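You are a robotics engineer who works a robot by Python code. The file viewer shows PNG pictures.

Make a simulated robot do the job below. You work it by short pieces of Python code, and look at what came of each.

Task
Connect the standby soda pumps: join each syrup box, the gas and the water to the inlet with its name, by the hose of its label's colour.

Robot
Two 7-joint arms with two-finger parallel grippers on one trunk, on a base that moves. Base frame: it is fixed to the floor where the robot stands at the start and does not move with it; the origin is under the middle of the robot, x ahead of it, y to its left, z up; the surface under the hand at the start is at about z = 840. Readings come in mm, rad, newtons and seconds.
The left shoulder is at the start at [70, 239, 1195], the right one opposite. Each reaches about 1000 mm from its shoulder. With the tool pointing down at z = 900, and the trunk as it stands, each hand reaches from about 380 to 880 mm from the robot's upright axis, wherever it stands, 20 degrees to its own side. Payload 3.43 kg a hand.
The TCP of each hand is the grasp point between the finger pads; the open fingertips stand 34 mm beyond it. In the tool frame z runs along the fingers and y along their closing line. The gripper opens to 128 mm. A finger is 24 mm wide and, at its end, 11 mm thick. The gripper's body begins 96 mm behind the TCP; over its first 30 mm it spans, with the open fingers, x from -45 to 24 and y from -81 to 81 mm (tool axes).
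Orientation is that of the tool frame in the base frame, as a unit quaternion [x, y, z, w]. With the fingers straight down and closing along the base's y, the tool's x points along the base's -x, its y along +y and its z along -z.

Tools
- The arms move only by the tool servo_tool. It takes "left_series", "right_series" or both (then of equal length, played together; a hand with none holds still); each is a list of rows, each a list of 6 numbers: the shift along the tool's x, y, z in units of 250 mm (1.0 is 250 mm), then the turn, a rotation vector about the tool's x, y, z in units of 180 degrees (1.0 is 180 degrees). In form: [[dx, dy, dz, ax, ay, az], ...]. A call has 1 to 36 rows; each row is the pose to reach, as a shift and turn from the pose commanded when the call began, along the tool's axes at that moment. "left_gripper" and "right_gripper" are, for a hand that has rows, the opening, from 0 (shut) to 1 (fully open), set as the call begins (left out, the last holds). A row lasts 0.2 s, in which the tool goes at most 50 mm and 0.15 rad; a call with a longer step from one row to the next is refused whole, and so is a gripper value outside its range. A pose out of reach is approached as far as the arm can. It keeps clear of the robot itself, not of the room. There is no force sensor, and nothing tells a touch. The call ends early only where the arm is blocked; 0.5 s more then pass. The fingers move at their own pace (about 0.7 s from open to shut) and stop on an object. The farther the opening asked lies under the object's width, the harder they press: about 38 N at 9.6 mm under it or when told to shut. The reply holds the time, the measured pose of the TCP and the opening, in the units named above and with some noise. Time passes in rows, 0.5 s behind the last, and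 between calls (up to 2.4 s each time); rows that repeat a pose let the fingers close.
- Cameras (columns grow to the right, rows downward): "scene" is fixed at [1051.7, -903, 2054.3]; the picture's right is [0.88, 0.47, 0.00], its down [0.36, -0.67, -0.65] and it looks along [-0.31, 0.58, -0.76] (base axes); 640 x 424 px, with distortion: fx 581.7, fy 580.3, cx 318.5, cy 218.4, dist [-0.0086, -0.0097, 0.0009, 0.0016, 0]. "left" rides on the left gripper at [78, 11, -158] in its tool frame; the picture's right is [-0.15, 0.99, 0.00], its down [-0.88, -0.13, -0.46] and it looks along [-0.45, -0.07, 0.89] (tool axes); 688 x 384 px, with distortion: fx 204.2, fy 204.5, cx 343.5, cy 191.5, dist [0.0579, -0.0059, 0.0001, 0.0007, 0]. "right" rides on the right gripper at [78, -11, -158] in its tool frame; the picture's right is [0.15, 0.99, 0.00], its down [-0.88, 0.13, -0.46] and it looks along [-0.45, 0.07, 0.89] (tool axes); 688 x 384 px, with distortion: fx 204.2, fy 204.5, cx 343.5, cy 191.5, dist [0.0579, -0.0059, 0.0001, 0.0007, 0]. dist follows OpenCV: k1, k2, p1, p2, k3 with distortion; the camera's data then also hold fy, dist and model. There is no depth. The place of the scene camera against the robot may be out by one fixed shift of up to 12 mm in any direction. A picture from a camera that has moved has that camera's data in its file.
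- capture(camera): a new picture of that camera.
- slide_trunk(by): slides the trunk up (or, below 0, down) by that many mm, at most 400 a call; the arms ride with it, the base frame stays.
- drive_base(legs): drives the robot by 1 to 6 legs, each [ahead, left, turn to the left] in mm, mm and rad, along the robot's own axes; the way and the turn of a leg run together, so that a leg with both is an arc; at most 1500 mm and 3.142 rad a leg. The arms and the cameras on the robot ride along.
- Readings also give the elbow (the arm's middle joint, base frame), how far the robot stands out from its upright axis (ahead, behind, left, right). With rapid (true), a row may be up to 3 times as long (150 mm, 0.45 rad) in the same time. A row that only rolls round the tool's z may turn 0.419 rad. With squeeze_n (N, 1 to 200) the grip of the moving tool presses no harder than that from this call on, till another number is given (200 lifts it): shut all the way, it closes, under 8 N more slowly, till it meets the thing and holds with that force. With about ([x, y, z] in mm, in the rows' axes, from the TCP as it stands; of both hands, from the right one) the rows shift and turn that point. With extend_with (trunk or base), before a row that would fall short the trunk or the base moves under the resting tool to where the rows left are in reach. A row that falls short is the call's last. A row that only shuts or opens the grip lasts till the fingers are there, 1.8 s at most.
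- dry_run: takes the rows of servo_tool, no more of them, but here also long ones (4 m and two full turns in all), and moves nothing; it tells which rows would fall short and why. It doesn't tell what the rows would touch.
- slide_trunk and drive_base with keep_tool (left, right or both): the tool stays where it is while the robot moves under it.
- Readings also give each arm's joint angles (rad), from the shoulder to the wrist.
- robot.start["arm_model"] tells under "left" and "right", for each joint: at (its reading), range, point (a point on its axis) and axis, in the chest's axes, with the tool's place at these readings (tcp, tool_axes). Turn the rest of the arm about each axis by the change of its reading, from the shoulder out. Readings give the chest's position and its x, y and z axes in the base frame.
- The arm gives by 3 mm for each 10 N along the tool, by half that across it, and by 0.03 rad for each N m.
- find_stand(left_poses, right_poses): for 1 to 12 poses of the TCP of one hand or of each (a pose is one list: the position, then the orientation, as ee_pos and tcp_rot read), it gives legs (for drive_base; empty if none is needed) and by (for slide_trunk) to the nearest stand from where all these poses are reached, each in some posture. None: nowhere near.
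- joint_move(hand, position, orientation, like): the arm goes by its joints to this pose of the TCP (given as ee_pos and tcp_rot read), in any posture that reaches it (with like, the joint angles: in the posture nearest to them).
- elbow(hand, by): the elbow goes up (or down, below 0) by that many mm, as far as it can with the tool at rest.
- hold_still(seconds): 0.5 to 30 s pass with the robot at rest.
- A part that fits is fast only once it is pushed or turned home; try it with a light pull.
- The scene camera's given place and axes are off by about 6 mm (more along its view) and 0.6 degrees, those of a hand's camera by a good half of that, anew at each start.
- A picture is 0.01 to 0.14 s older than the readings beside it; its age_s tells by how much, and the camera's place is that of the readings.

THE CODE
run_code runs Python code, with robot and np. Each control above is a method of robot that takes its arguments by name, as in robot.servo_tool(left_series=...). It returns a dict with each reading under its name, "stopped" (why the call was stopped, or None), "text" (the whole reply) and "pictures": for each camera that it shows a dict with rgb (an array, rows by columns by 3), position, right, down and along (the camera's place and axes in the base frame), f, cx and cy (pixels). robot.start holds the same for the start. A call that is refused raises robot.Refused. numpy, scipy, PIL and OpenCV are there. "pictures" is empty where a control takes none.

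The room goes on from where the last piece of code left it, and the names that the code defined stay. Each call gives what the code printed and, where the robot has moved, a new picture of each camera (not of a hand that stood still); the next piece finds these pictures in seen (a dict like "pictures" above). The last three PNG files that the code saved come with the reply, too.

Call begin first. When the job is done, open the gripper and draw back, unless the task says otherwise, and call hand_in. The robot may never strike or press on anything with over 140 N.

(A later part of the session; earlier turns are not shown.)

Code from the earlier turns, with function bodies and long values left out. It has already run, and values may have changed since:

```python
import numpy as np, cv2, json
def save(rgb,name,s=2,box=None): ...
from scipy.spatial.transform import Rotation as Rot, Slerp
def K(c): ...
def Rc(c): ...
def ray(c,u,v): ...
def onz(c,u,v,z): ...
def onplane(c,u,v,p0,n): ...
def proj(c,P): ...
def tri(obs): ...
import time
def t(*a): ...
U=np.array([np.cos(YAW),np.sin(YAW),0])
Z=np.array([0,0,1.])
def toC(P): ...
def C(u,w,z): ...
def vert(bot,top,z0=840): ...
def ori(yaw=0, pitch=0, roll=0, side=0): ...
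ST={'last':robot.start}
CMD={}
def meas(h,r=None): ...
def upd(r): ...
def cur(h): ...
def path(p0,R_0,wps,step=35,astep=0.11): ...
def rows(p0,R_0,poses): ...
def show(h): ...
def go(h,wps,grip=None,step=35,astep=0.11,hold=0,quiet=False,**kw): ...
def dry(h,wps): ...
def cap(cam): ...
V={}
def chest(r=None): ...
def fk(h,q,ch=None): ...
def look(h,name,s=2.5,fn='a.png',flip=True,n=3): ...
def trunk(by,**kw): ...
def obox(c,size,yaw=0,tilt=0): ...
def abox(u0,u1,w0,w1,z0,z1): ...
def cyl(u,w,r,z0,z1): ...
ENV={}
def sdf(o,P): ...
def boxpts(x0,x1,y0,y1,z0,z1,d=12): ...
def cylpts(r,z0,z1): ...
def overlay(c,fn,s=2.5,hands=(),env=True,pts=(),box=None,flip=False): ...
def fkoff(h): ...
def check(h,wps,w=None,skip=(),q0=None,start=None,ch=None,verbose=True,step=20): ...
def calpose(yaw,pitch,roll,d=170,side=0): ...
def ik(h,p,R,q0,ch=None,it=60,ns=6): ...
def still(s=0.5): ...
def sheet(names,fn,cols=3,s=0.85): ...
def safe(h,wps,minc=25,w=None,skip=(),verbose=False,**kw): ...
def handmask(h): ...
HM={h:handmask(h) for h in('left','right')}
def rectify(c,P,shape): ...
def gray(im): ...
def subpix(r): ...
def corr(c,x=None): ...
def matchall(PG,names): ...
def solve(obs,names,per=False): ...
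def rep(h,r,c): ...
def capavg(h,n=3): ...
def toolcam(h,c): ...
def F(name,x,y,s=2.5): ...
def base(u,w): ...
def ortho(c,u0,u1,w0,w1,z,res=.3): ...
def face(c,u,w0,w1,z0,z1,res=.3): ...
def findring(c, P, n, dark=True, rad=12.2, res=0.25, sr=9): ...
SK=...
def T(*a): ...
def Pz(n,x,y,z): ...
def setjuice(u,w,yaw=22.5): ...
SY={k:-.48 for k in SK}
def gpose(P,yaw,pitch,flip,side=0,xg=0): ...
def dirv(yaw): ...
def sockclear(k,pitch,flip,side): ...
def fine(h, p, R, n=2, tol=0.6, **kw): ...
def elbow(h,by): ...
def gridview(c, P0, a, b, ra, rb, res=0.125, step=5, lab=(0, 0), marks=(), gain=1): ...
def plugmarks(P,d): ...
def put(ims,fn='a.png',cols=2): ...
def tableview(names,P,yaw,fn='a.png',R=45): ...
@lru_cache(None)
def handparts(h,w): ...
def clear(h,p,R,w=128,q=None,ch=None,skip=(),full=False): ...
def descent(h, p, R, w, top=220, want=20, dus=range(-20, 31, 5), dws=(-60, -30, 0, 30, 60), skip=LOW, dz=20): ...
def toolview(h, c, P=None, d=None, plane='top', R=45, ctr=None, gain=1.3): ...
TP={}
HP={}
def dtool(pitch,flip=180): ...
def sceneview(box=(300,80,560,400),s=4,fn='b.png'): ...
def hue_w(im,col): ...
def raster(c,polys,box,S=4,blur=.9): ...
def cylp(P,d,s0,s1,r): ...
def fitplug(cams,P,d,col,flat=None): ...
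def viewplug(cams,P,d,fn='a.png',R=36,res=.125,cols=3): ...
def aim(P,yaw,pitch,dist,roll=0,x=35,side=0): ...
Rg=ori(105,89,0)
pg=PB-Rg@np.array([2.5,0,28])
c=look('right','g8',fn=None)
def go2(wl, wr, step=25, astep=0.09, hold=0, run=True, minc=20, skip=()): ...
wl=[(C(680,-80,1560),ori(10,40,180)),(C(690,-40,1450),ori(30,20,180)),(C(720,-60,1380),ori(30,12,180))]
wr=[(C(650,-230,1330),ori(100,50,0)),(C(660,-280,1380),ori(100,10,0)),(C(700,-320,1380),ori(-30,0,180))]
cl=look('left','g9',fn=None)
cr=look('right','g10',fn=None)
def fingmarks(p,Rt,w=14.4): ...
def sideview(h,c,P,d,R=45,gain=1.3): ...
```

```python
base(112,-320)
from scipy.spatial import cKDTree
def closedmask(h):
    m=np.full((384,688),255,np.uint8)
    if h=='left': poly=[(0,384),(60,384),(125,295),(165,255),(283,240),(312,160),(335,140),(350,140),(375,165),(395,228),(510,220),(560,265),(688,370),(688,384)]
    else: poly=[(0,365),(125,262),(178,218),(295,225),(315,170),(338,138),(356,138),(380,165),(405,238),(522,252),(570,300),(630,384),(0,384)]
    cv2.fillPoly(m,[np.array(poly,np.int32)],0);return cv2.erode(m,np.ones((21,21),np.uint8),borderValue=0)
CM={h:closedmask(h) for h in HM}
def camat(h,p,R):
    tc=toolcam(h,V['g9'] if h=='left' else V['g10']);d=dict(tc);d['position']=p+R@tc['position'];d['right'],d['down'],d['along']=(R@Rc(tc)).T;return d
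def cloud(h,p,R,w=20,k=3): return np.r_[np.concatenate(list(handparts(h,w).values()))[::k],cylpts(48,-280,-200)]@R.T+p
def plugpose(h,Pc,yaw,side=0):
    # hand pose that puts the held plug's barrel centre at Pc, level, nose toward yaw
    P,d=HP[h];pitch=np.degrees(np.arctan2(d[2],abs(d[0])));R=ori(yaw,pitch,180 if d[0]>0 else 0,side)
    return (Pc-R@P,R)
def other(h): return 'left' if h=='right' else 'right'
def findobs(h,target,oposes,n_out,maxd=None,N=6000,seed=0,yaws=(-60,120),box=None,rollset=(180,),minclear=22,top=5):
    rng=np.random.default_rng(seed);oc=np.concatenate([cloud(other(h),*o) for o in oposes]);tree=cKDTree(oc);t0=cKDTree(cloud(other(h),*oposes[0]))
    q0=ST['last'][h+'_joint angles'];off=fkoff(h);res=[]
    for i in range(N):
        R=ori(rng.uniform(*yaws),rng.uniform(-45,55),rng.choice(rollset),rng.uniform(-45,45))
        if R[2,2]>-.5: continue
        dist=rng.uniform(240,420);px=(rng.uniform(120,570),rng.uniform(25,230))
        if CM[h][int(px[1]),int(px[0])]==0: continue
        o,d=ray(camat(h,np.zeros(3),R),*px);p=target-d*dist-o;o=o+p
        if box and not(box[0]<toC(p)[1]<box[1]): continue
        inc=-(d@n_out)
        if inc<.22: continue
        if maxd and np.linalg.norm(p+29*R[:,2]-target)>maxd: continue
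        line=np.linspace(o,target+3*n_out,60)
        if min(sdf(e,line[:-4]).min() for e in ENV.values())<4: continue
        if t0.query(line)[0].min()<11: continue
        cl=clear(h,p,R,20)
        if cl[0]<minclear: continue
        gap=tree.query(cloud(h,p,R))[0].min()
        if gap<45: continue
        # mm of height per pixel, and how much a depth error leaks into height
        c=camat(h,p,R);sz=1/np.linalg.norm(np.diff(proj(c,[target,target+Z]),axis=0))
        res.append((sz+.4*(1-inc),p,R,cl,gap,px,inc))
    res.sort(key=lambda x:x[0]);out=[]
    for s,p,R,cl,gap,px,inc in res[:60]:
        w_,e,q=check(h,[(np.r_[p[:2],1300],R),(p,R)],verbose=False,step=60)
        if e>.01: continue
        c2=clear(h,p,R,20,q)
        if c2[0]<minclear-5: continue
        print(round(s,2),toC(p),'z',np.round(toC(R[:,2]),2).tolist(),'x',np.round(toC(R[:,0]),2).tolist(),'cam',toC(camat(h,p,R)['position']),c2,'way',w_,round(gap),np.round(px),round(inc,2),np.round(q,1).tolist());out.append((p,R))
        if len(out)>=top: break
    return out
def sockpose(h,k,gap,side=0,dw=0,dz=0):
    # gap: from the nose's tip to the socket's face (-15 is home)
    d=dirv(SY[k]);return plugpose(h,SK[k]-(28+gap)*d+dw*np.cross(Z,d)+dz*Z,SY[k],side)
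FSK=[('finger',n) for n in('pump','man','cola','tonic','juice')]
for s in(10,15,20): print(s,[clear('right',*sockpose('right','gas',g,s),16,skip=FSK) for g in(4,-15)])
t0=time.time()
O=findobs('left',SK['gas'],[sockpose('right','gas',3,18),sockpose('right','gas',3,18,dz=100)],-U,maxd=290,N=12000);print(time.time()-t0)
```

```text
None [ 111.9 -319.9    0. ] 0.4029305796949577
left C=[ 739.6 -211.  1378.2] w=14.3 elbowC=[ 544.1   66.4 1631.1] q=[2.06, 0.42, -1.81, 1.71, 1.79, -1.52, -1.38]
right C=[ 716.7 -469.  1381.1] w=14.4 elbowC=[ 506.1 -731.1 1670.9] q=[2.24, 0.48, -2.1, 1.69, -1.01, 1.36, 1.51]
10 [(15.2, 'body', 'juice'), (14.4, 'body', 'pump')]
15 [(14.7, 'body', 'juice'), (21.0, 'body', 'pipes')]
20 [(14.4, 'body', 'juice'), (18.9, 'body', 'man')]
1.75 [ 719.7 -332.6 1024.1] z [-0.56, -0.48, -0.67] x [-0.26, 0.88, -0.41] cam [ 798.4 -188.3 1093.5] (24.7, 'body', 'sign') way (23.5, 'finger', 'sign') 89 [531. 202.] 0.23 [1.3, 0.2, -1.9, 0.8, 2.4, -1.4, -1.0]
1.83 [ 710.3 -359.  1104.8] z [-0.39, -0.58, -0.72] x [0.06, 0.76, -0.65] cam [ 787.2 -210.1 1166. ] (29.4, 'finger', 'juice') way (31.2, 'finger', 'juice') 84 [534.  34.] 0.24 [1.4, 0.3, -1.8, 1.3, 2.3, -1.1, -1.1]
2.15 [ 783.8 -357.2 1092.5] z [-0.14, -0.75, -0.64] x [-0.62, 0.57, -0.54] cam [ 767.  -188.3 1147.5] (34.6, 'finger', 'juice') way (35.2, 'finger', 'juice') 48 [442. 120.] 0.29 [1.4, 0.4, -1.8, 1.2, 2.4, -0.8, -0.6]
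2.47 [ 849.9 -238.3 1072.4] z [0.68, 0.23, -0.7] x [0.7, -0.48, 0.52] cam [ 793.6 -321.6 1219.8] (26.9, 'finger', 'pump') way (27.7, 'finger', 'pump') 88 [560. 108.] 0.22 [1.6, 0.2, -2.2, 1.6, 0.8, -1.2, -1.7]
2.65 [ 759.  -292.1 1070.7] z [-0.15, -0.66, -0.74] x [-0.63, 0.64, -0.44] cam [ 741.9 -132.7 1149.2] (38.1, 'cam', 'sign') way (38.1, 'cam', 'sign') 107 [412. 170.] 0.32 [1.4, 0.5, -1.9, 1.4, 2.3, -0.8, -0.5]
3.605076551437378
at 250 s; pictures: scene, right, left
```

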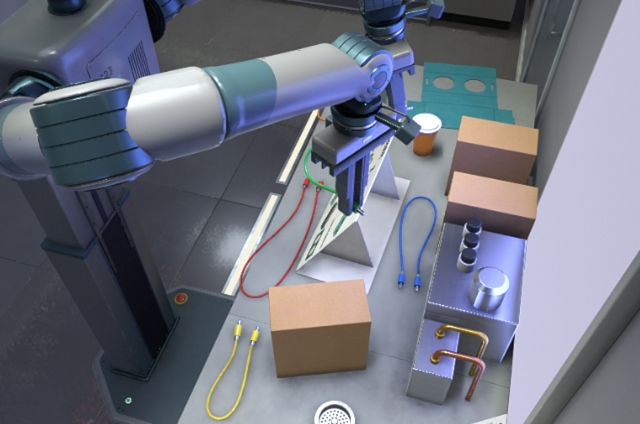

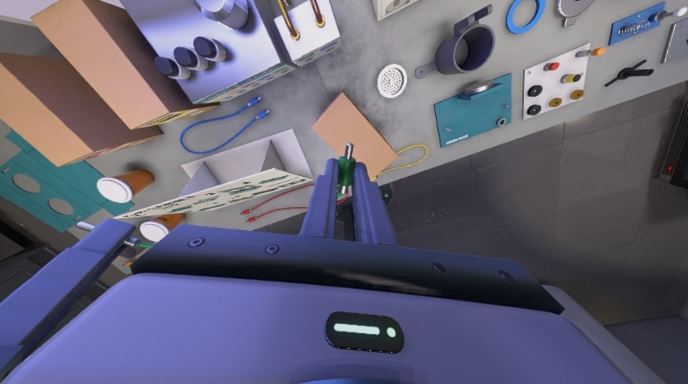

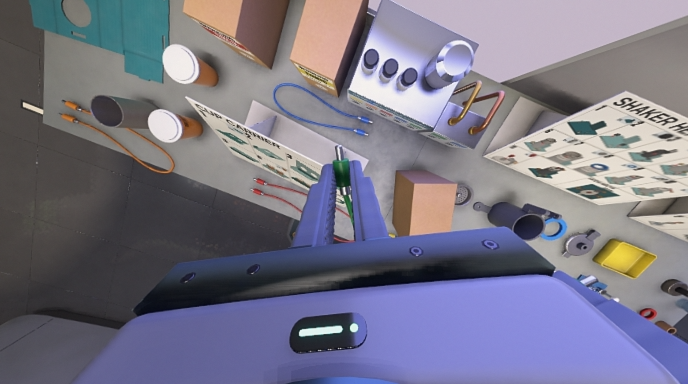

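```python
for s in(0,-8,-15): print(s,[clear('left',*sockpose('left','iG',g,s),16,skip=FSK) for g in(4,-15)])
O2=findobs('right',SK['iG'],[sockpose('left','iG',3,-5),sockpose('left','iG',3,-5,dz=100)],-U,maxd=290,N=40000,yaws=(-130,100),top=8)
```

```text
0 [(25.7, 'body', 'juice'), (18.1, 'body', 'pump')]
-8 [(35.2, 'body', 'pump'), (16.2, 'body', 'pump')]
-15 [(26.4, 'cam', 'heads'), (16.2, 'body', 'pump')]
1.07 [ 848.  -592.2  928.4] z [0.76, 0.14, -0.63] x [0.57, 0.31, 0.76] cam [ 766.9 -580.8 1084.4] (33.1, 'body', 'juice') way (33.1, 'body', 'juice') 125 [129.  67.] 0.35 [0.4, 0.6, -0.7, 1.5, -2.8, 0.7, 0.4]
1.25 [ 841.3 -623.1  937.4] z [0.7, 0.3, -0.65] x [0.57, 0.3, 0.76] cam [ 768.1 -637.2 1097.1] (22.3, 'body', 'shaker') way (22.3, 'body', 'shaker') 173 [161.  65.] 0.3 [0.9, 0.9, -1.6, 1.5, -2.8, 0.3, 1.0]
1.34 [ 778.2 -629.4  969.1] z [0.43, 0.09, -0.9] x [0.9, -0.09, 0.43] cam [ 777.6 -639.1 1145. ] (52.1, 'body', 'juice') way (52.1, 'body', 'juice') 165 [141.  91.] 0.25 [1.5, 0.8, -2.2, 1.7, -2.3, 0.6, 1.5]
1.34 [ 810.6 -573.9  926.1] z [0.52, 0.28, -0.8] x [0.8, 0.15, 0.58] cam [ 784.9 -596.5 1099. ] (27.9, 'body', 'juice') way (27.9, 'body', 'juice') 123 [200.  72.] 0.28 [1.3, 0.7, -2.1, 1.5, -2.5, 0.4, 1.3]
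1.34 [ 814.9 -530.2  908.5] z [0.14, 0.58, -0.8] x [0.03, 0.81, 0.59] cam [ 784.  -559.6 1079.5] (25.1, 'finger', 'juice') way (28.0, 'finger', 'juice') 119 [397.  37.] 0.31 [1.1, 0.6, -1.7, 1.1, -1.0, 0.7, -1.5]
1.37 [ 872.  -587.4  912.3] z [0.77, 0.28, -0.57] x [0.62, -0.13, 0.77] cam [ 794.8 -630.2 1064.8] (26.9, 'finger', 'man') way (29.8, 'finger', 'man') 139 [166. 169.] 0.24 [0.7, 0.7, -1.1, 1.3, -2.8, 0.4, 1.1]
1.43 [ 723.2 -589.8  934.7] z [0.08, 0.54, -0.84] x [0.98, -0.2, -0.04] cam [ 786.6 -680.8 1071.6] (24.3, 'finger', 'strainer') way (25.7, 'body', 'shaker') 179 [205.  33.] 0.23 [1.3, 0.8, -2.0, 1.4, -1.0, 0.6, 0.4]
1.46 [ 745.  -591.5  992.3] z [0.18, -0.02, -0.98] x [0.91, -0.37, 0.17] cam [ 789.6 -605.3 1162.2] (36.5, 'body', 'juice') way (36.5, 'body', 'juice') 120 [135. 105.] 0.23 [1.6, 0.7, -2.3, 1.7, -1.9, 0.8, 1.6]
at 250 s; pictures: none, as the robot has not moved
```

```python
CM={h:cv2.dilate(closedmask(h),np.ones((7,7),np.uint8)) for h in HM}
O2=findobs('right',SK['iG'],[sockpose('left','iG',3,-3),sockpose('left','iG',3,-3,dz=100)],-U,maxd=310,N=80000,yaws=(-130,-25),top=8,minclear=20,seed=2)
```

```text
1.19 [ 671.1 -593.7  916.5] z [0.14, 0.36, -0.92] x [0.81, -0.58, -0.1] cam [ 716.6 -686.1 1059.4] (25.0, 'finger', 'strainer') way (24.6, 'finger', 'strainer') 184 [124.  83.] 0.4 [1.4, 0.8, -2.3, 1.7, -1.7, 0.4, 1.5]
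1.24 [ 782.5 -652.8  926.8] z [0.58, -0.05, -0.81] x [0.64, -0.59, 0.5] cam [ 744.1 -679.5 1096.7] (24.7, 'finger', 'strainer') way (24.7, 'finger', 'strainer') 167 [124. 225.] 0.33 [1.3, 0.8, -2.2, 1.7, -2.8, 0.8, 2.3]
1.26 [ 743.2 -629.3  942.6] z [0.33, -0.1, -0.94] x [0.63, -0.72, 0.3] cam [ 747.2 -659.3 1116.2] (33.5, 'finger', 'strainer') way (34.0, 'finger', 'strainer') 144 [122. 224.] 0.32 [1.5, 0.7, -2.3, 1.7, -2.3, 0.9, 2.3]
1.32 [ 691.7 -588.7  934.7] z [0.1, 0.41, -0.91] x [0.88, -0.45, -0.11] cam [ 748.5 -679.4 1074.7] (25.0, 'finger', 'strainer') way (26.1, 'finger', 'strainer') 173 [155.  61.] 0.33 [1.4, 0.8, -2.2, 1.6, -1.3, 0.5, 1.1]
1.34 [ 697.9 -601.4  958.8] z [0.13, 0.18, -0.97] x [0.83, -0.56, 0.01] cam [ 745.8 -663.6 1116.5] (32.7, 'body', 'juice') way (32.7, 'body', 'juice') 158 [131. 104.] 0.32 [1.5, 0.8, -2.3, 1.7, -1.8, 0.6, 1.6]
1.39 [ 709.3 -630.7  941.6] z [0.11, 0.34, -0.93] x [0.88, -0.46, -0.06] cam [ 763.6 -710.4 1089. ] (24.8, 'body', 'shaker') way (24.8, 'body', 'shaker') 196 [142.  91.] 0.27 [1.5, 0.9, -2.2, 1.6, -1.3, 0.5, 1.0]
1.4 [ 798.3 -630.2  987.9] z [0.56, -0.23, -0.79] x [0.68, -0.42, 0.6] cam [ 765.6 -615.9 1160.4] (37.1, 'body', 'juice') way (37.1, 'body', 'juice') 125 [121. 223.] 0.28 [1.5, 0.7, -2.3, 1.7, -2.6, 1.0, 2.2]
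1.48 [ 685.5 -611.7  954.1] z [-0.12, 0.45, -0.89] x [0.73, -0.56, -0.38] cam [ 767.7 -717.2 1068.9] (44.2, 'finger', 'juice') way (45.3, 'finger', 'juice') 187 [127.  93.] 0.26 [1.4, 0.8, -2.2, 1.5, -1.0, 0.8, 0.9]
at 250 s; pictures: none, as the robot has not moved
```

```python
def mkR(z,x):
    z=C(*z);z/=np.linalg.norm(z);x=C(*x);x-=z*(x@z);x/=np.linalg.norm(x);return np.array([x,np.cross(z,x),z]).T
OR=(C(848,-592,932),mkR([0.76,0.14,-0.63],[0.57,0.31,0.76]))
CMD.clear()
wl=[sockpose('left','iG',10,-3,dz=380,dw=50),sockpose('left','iG',-15,-3,dz=210,dw=15)]
wr=[(C(830,-560,1300),ori(-10,20,180)),(OR[0]+C(25,10,190),OR[1])]
go2(wl,wr,run=False)
go2(wl,wr)
still();SCb=sceneview((280,130,560,424));
```

```text
[ 829.  -310.9 1299. ] (167.8, 'finger', 'sign') ikerr 0.000 [1.84, 0.22, -1.78, 1.37, 1.69, -1.35, -2.02]
   [ 853.7 -346.1 1129. ] (63.6, 'finger', 'dome') ikerr 0.000 [1.6, 0.1, -1.88, 1.19, 1.54, -1.16, -2.02]
   [ 830. -560. 1300.] (193.4, 'finger', 'wall') ikerr 0.000 [2.11, 0.59, -2.21, 1.67, -1.48, 1.08, 1.18]
   [ 873. -582. 1122.] (64.1, 'finger', 'pipes2') ikerr 0.000 [1.63, 0.79, -2.15, 1.79, -2.77, 0.69, 1.41]
plug distance 233 261 hand gap 107 (63.6, 'finger', 'dome') 0.0 (64.1, 'finger', 'pipes2') 0.0
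plug distance 233 261 hand gap 107 (63.6, 'finger', 'dome') 0.0 (64.1, 'finger', 'pipes2') 0.0
left C=[ 852.  -346.7 1130.3] w=14.3 elbowC=[ 611.3  -63.2 1446. ] q=[1.6, 0.1, -1.86, 1.2, 1.53, -1.17, -2.01] err=[-1.7 -0.6  1.3] ang=0.4
right C=[ 874.1 -582.8 1122.4] w=14.4 elbowC=[ 501.2 -847.6 1434. ] q=[1.59, 0.81, -2.08, 1.79, -2.75, 0.7, 1.35] err=[ 1.1 -0.8  0.4] ang=0.3
at 254 s; pictures: scene, right, left, b.png
```

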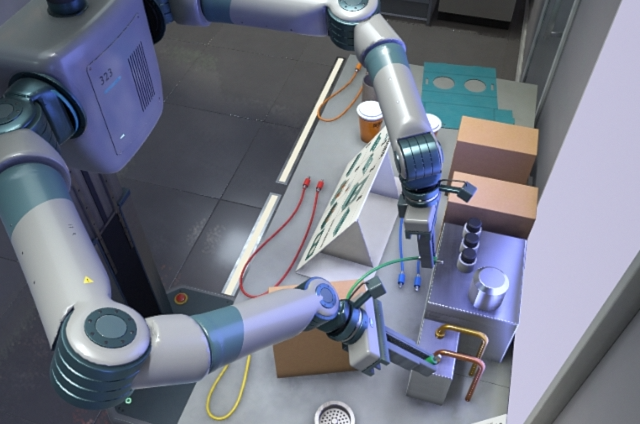

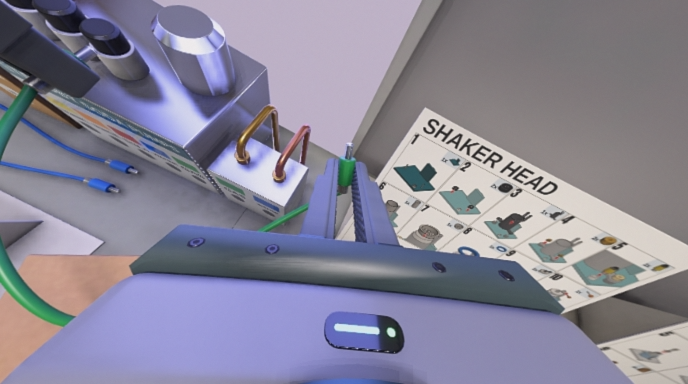

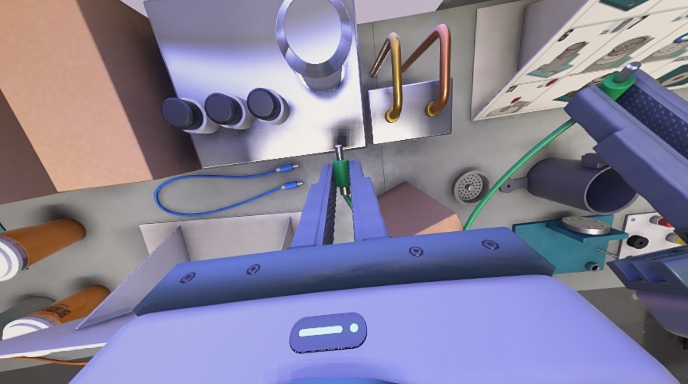

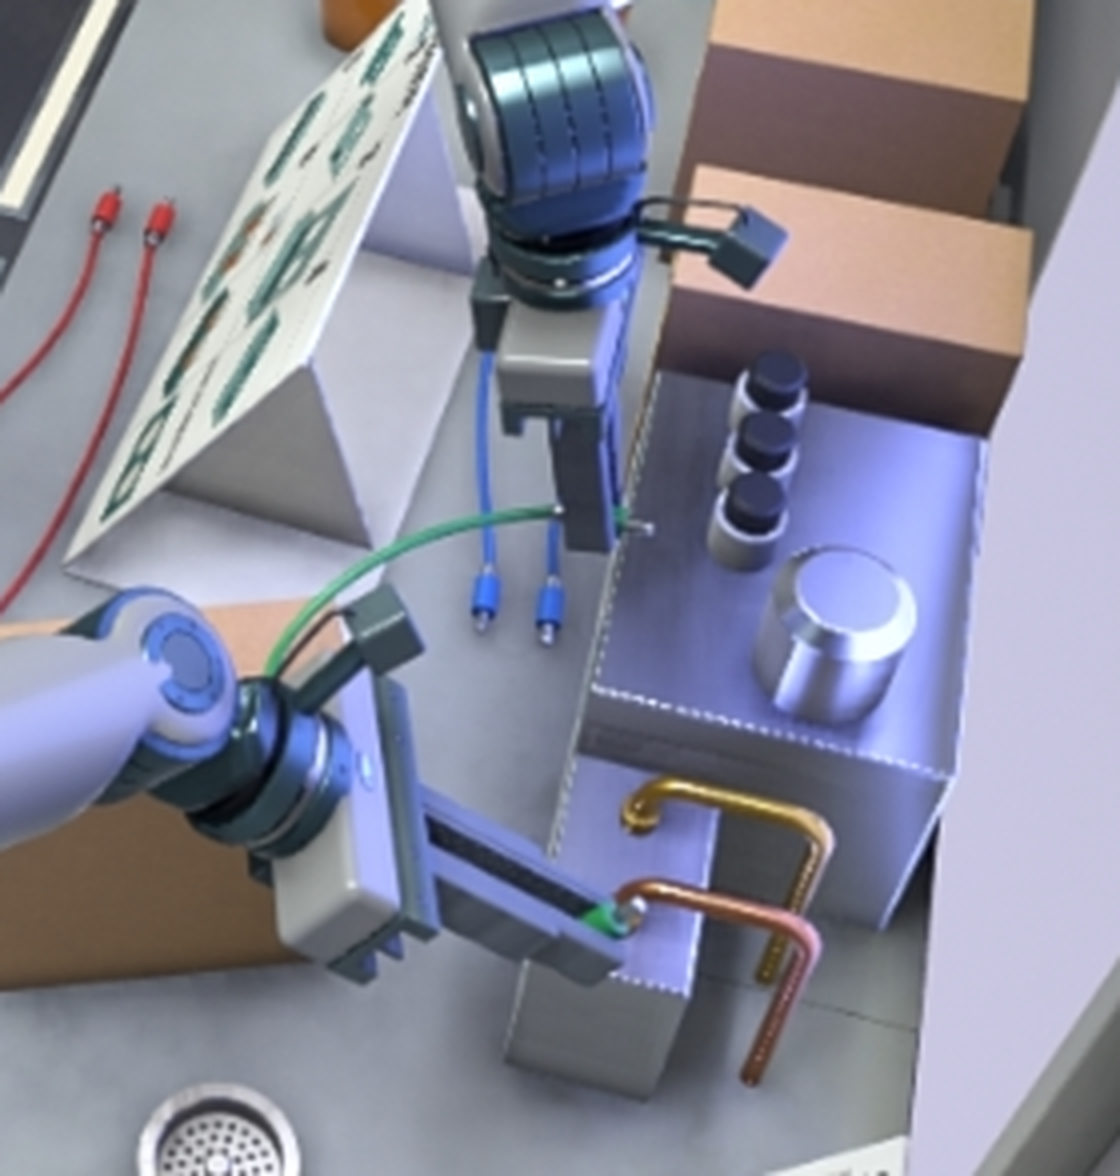

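```python
CMD.clear()
wl=[sockpose('left','iG',0,-3,dz=180,dw=50),sockpose('left','iG',12,-3,dz=135,dw=50),sockpose('left','iG',14,-3,dz=70,dw=40)]
wr=[(OR[0]+C(25,0,150),OR[1]),(OR[0]+C(25,0,90),OR[1]),(OR[0]+C(20,0,20),OR[1])]
go2(wl,wr,step=12,minc=15)
still();SCb=sceneview((280,130,560,424));
```

```text
plug distance 243 283 hand gap 140 (29.4, 'finger', 'pump') 0.0 (36.8, 'finger', 'man') 0.0
left C=[ 826.9 -321.7  990.8] w=14.3 elbowC=[ 605.5  -51.7 1370.6] q=[1.42, 0.13, -1.98, 1.2, 1.38, -0.97, -1.96] err=[ 2.  -0.8  1.8] ang=0.6
right C=[ 865.  -590.3  953.5] w=14.4 elbowC=[ 414.4 -811.4 1187.6] q=[0.67, 0.7, -1.07, 1.51, -2.87, 0.68, 0.69] err=[-3.   1.7  1.5] ang=0.3
at 259 s; pictures: scene, right, left, b.png
```

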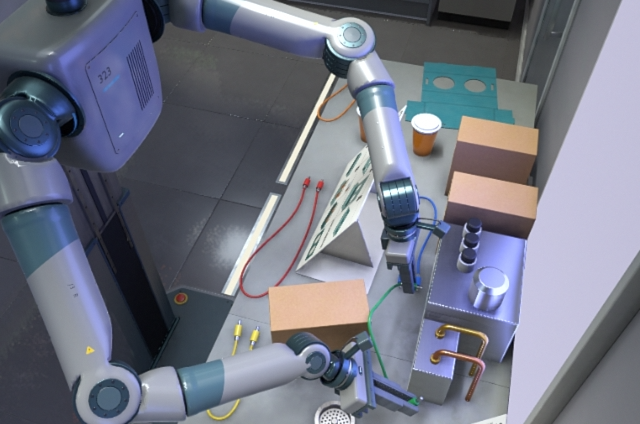

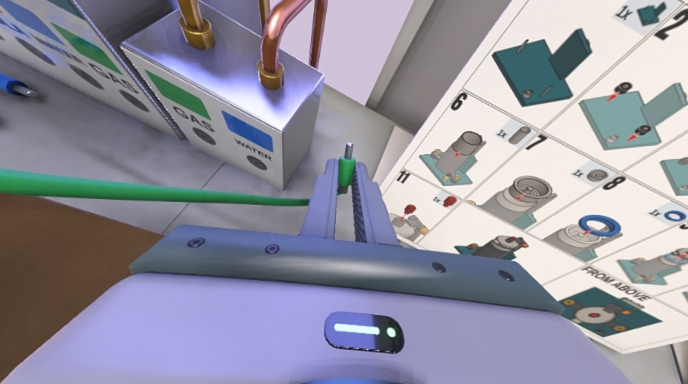

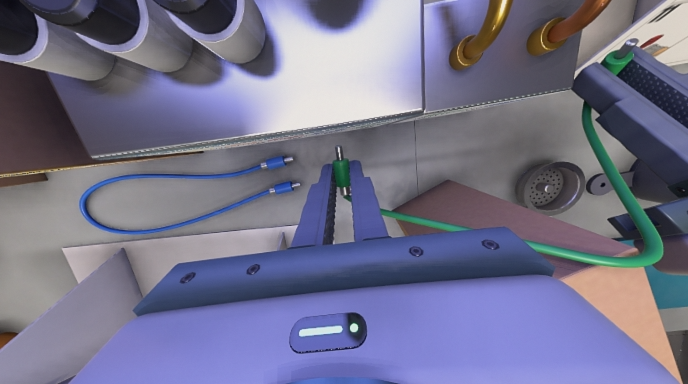

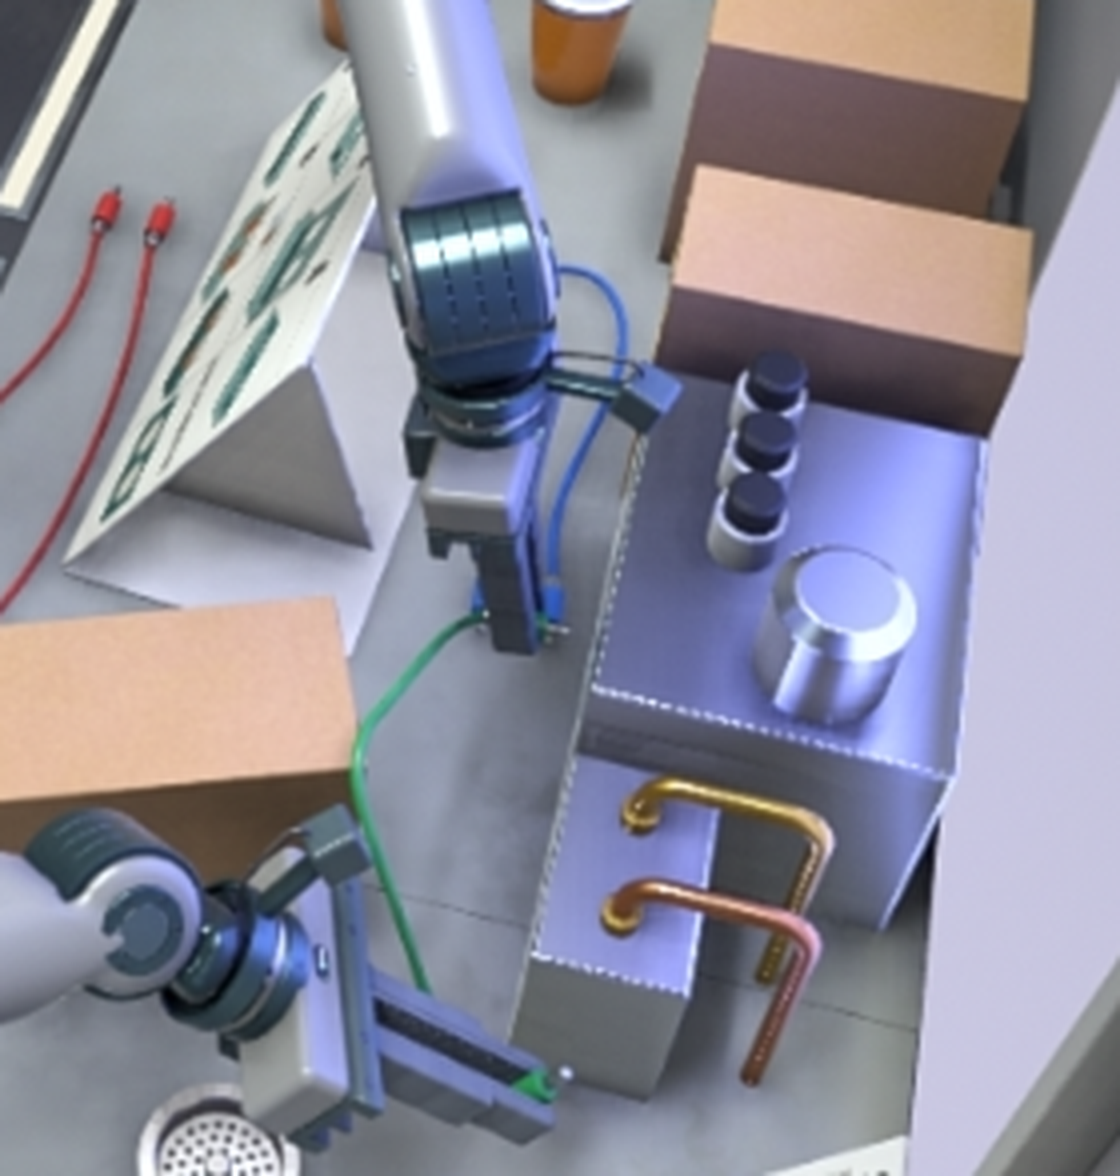

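```python
CMD.clear()
safe('right',[(OR[0]+C(25,5,100),OR[1]),(OR[0]+C(75,10,125),OR[1])],step=10,minc=12,verbose=True)
still();SCb=sceneview((280,130,560,424));
```

```text
[ 873. -587. 1032.] (34.6, 'finger', 'man') ikerr 0.000 [0.73, 0.74, -1.0, 1.65, -2.74, 0.84, 0.59]
   [ 923. -582. 1057.] (47.8, 'finger', 'sign2') ikerr 0.000 [0.84, 0.68, -1.02, 1.51, -2.64, 0.83, 0.5]
right C=[ 924.8 -581.7 1056.7] w=14.4 elbowC=[ 461.3 -804.8 1233.2] q=[0.87, 0.69, -1.06, 1.51, -2.65, 0.81, 0.53] err=[ 1.8  0.3 -0.3] ang=0.4
at 262 s; pictures: scene, right, b.png
```

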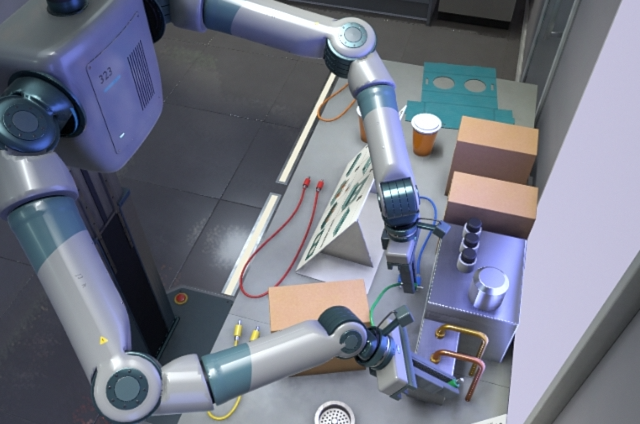

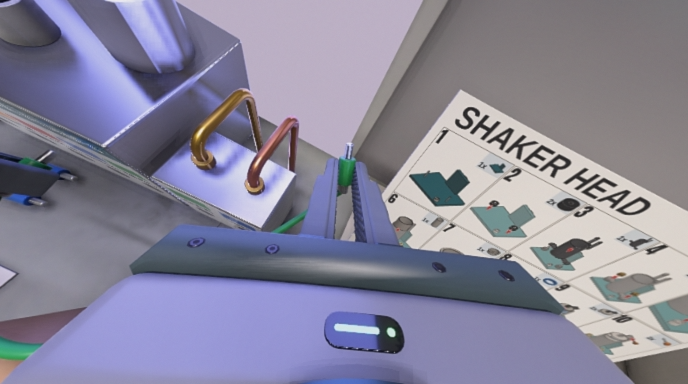

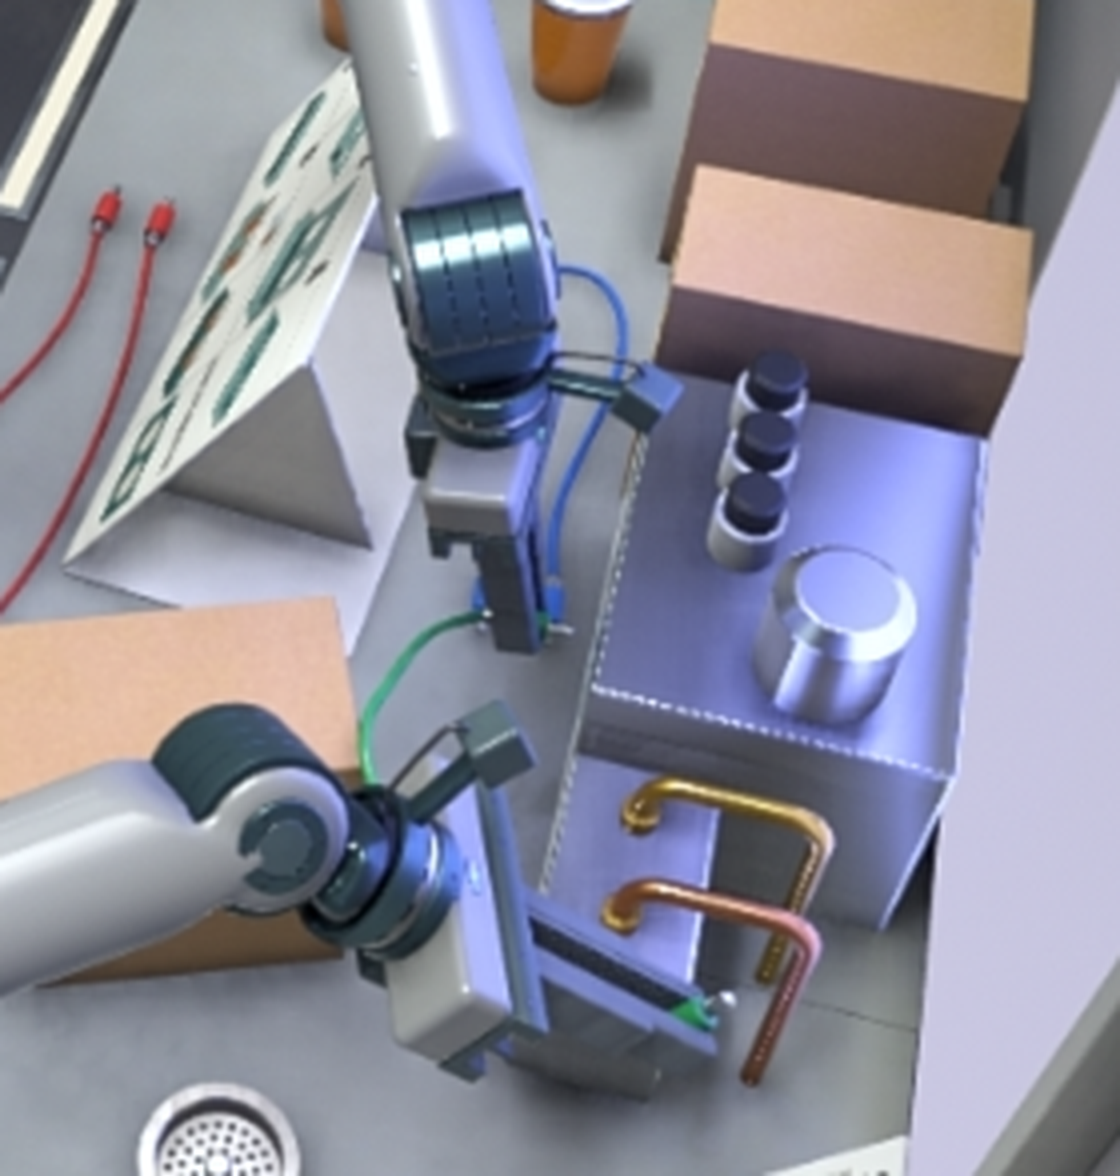

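```python
CMD.clear()
safe('right',[(OR[0]+C(110,10,125),OR[1])],step=6,minc=12,verbose=True)
still(1);SCb=sceneview((280,130,560,424));look('left','g11',flip=False);
```

```text
[ 958. -582. 1057.] (33.8, 'finger', 'sign2') ikerr 0.000 [0.92, 0.63, -1.08, 1.37, -2.58, 0.76, 0.47]
right C=[ 960.7 -582.1 1058.4] w=14.4 elbowC=[ 484.2 -787.2 1243.5] q=[0.93, 0.64, -1.09, 1.37, -2.58, 0.75, 0.47] err=[ 2.7 -0.1  1.4] ang=0.3
at 267 s; pictures: scene, right, b.png, a.png
```

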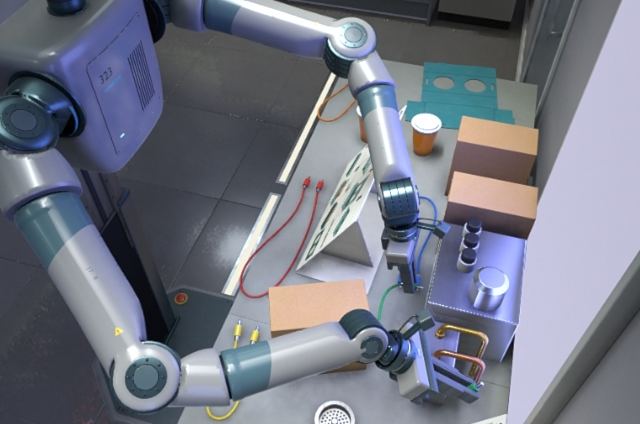

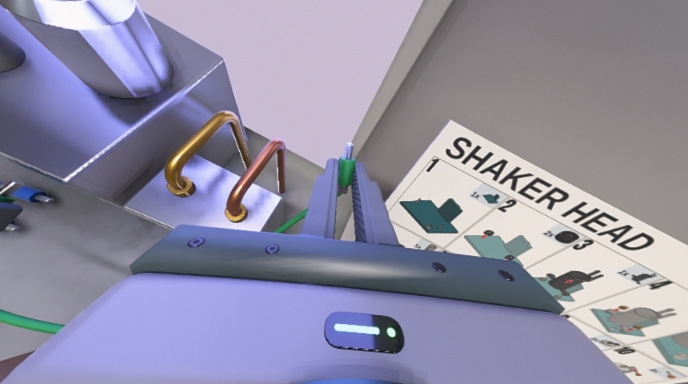

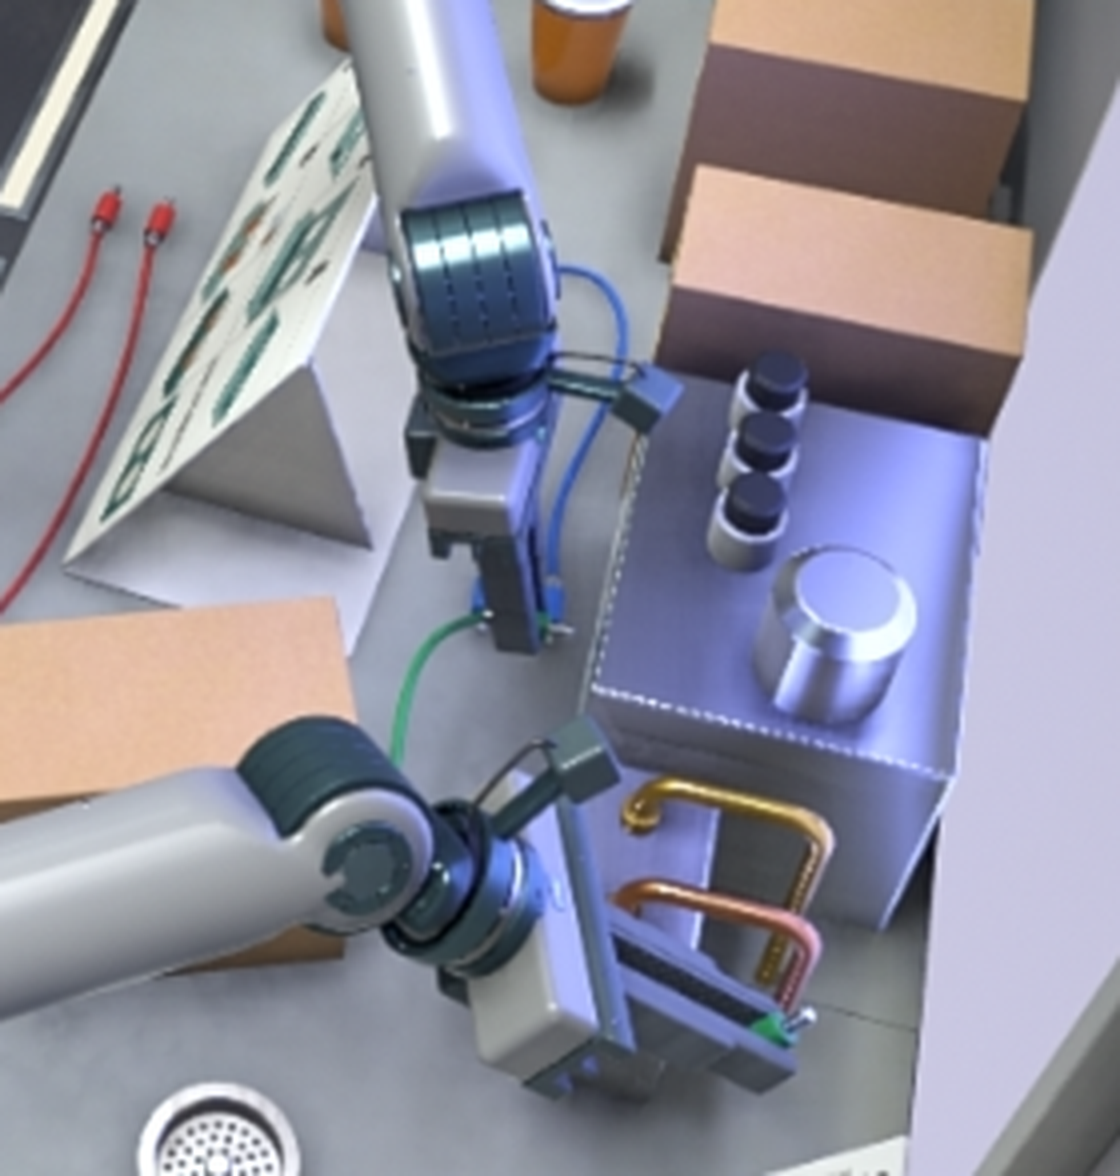

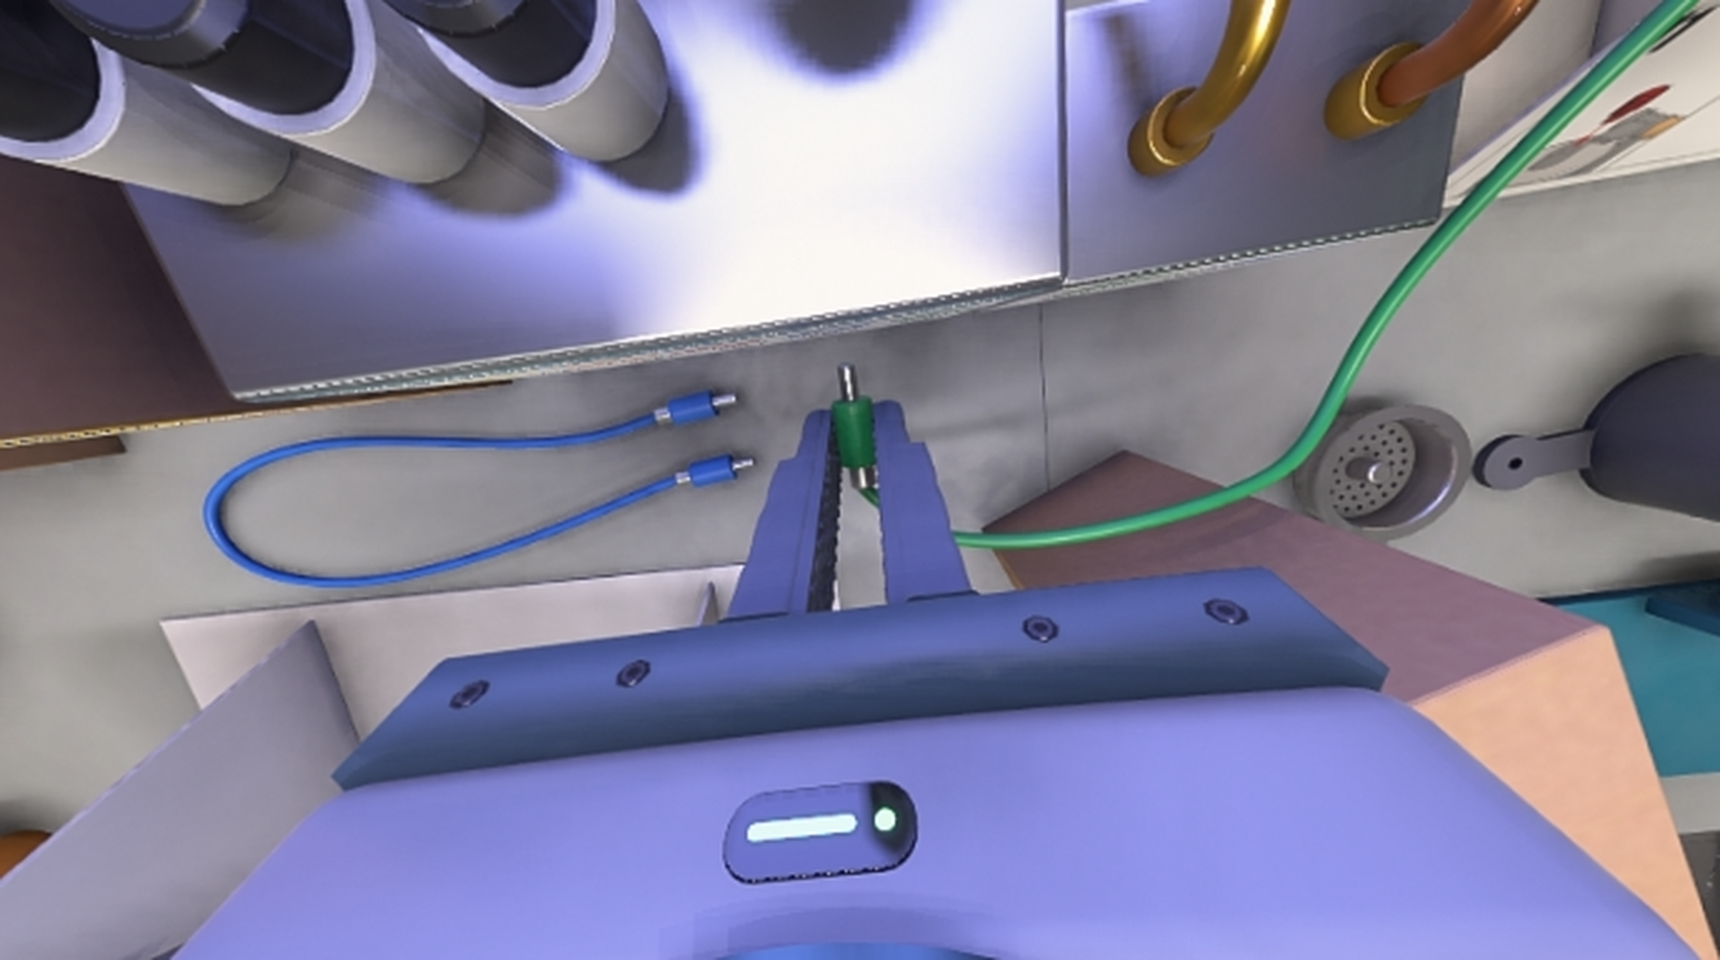

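```python
CMD.clear()
wl=[sockpose('left','iG',12,-3,dz=30,dw=20),sockpose('left','iG',12,-3,dz=5,dw=5),sockpose('left','iG',10,-3)]
wr=[(OR[0]+C(75,5,75),OR[1]),(OR[0]+C(35,0,25),OR[1]),(OR[0]+C(0,0,0),OR[1])]
def sockview(h,k,co,ch,fn='a.png',R=32):
    # observer picture: on the vertical plane through the socket's axis, and on the socket's face; holder picture from above
    p,Rt=ch['tcp'];P,d=HP[h];Pw,dw=p+Rt@P,Rt@d;n=dirv(SY[k]);a=np.cross(Z,n)
    tip=Pw+28*dw;e=tip-SK[k];print('by readings: gap %.1f dw %.1f dz %.1f  yaw %.1f pitch %.1f'%(-e@n,e@a,e[2],np.degrees(dw@a),np.degrees(dw[2])))
    t=np.linspace(0,2*np.pi,40);rr=19.5 if k in('cola','tonic','juice') else 12.2
    mk=plugmarks(Pw,dw)+[SK[k]+r*(np.outer(np.cos(t),a)+np.outer(np.sin(t),Z)) for r in(rr,3.6)]
    ims=[]
    if co is not None:
        f=findring(co,SK[k],-n,rr<15,rr)
        if f: print('ring seen off by',toC(f[0]-SK[k]),round(f[1],2))
        ims+=[gridview(co,SK[k],n,Z,(-60,15),(-R,R),marks=mk,gain=1.3,res=.1),gridview(co,SK[k],n,Z,(-60,15),(-R,R),gain=1.3,res=.1,step=100)]
    ims+=[gridview(ch,SK[k],n,a,(-60,15),(-R,R),marks=mk,gain=1.3,res=.1)]
    put(ims,fn)
if go2(wl,wr,step=12,minc=12):
    fine('left',*wl[-1]);still()
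    co=look('right','g12',fn='b.png',flip=False);ch=look('left','g13',fn=None);sockview('left','iG',co,ch)
```

```text
plug distance 229 301 hand gap 125 (24.8, 'body', 'juice') 0.0 (29.8, 'finger', 'sign2') 0.0
left C=[ 828.6 -360.7  919.8] w=14.3 elbowC=[ 589.4 -108.5 1312.4] q=[1.28, -0.01, -1.97, 0.94, 1.37, -0.93, -2.04] err=[-0.   0.2  0.8] ang=0.3
right C=[ 847.  -591.4  931.5] w=14.4 elbowC=[ 365.7 -776.5 1124.8] q=[0.44, 0.59, -0.72, 1.52, -2.87, 0.71, 0.39] err=[-1.   0.6 -0.5] ang=0.5
by readings: gap 11.2 dw -0.6 dz -0.4  yaw -0.4 pitch -0.2
ring seen off by [ 0.   1.8 -3.1] 0.97
at 276 s; pictures: scene, right, left, b.png, a.png
```

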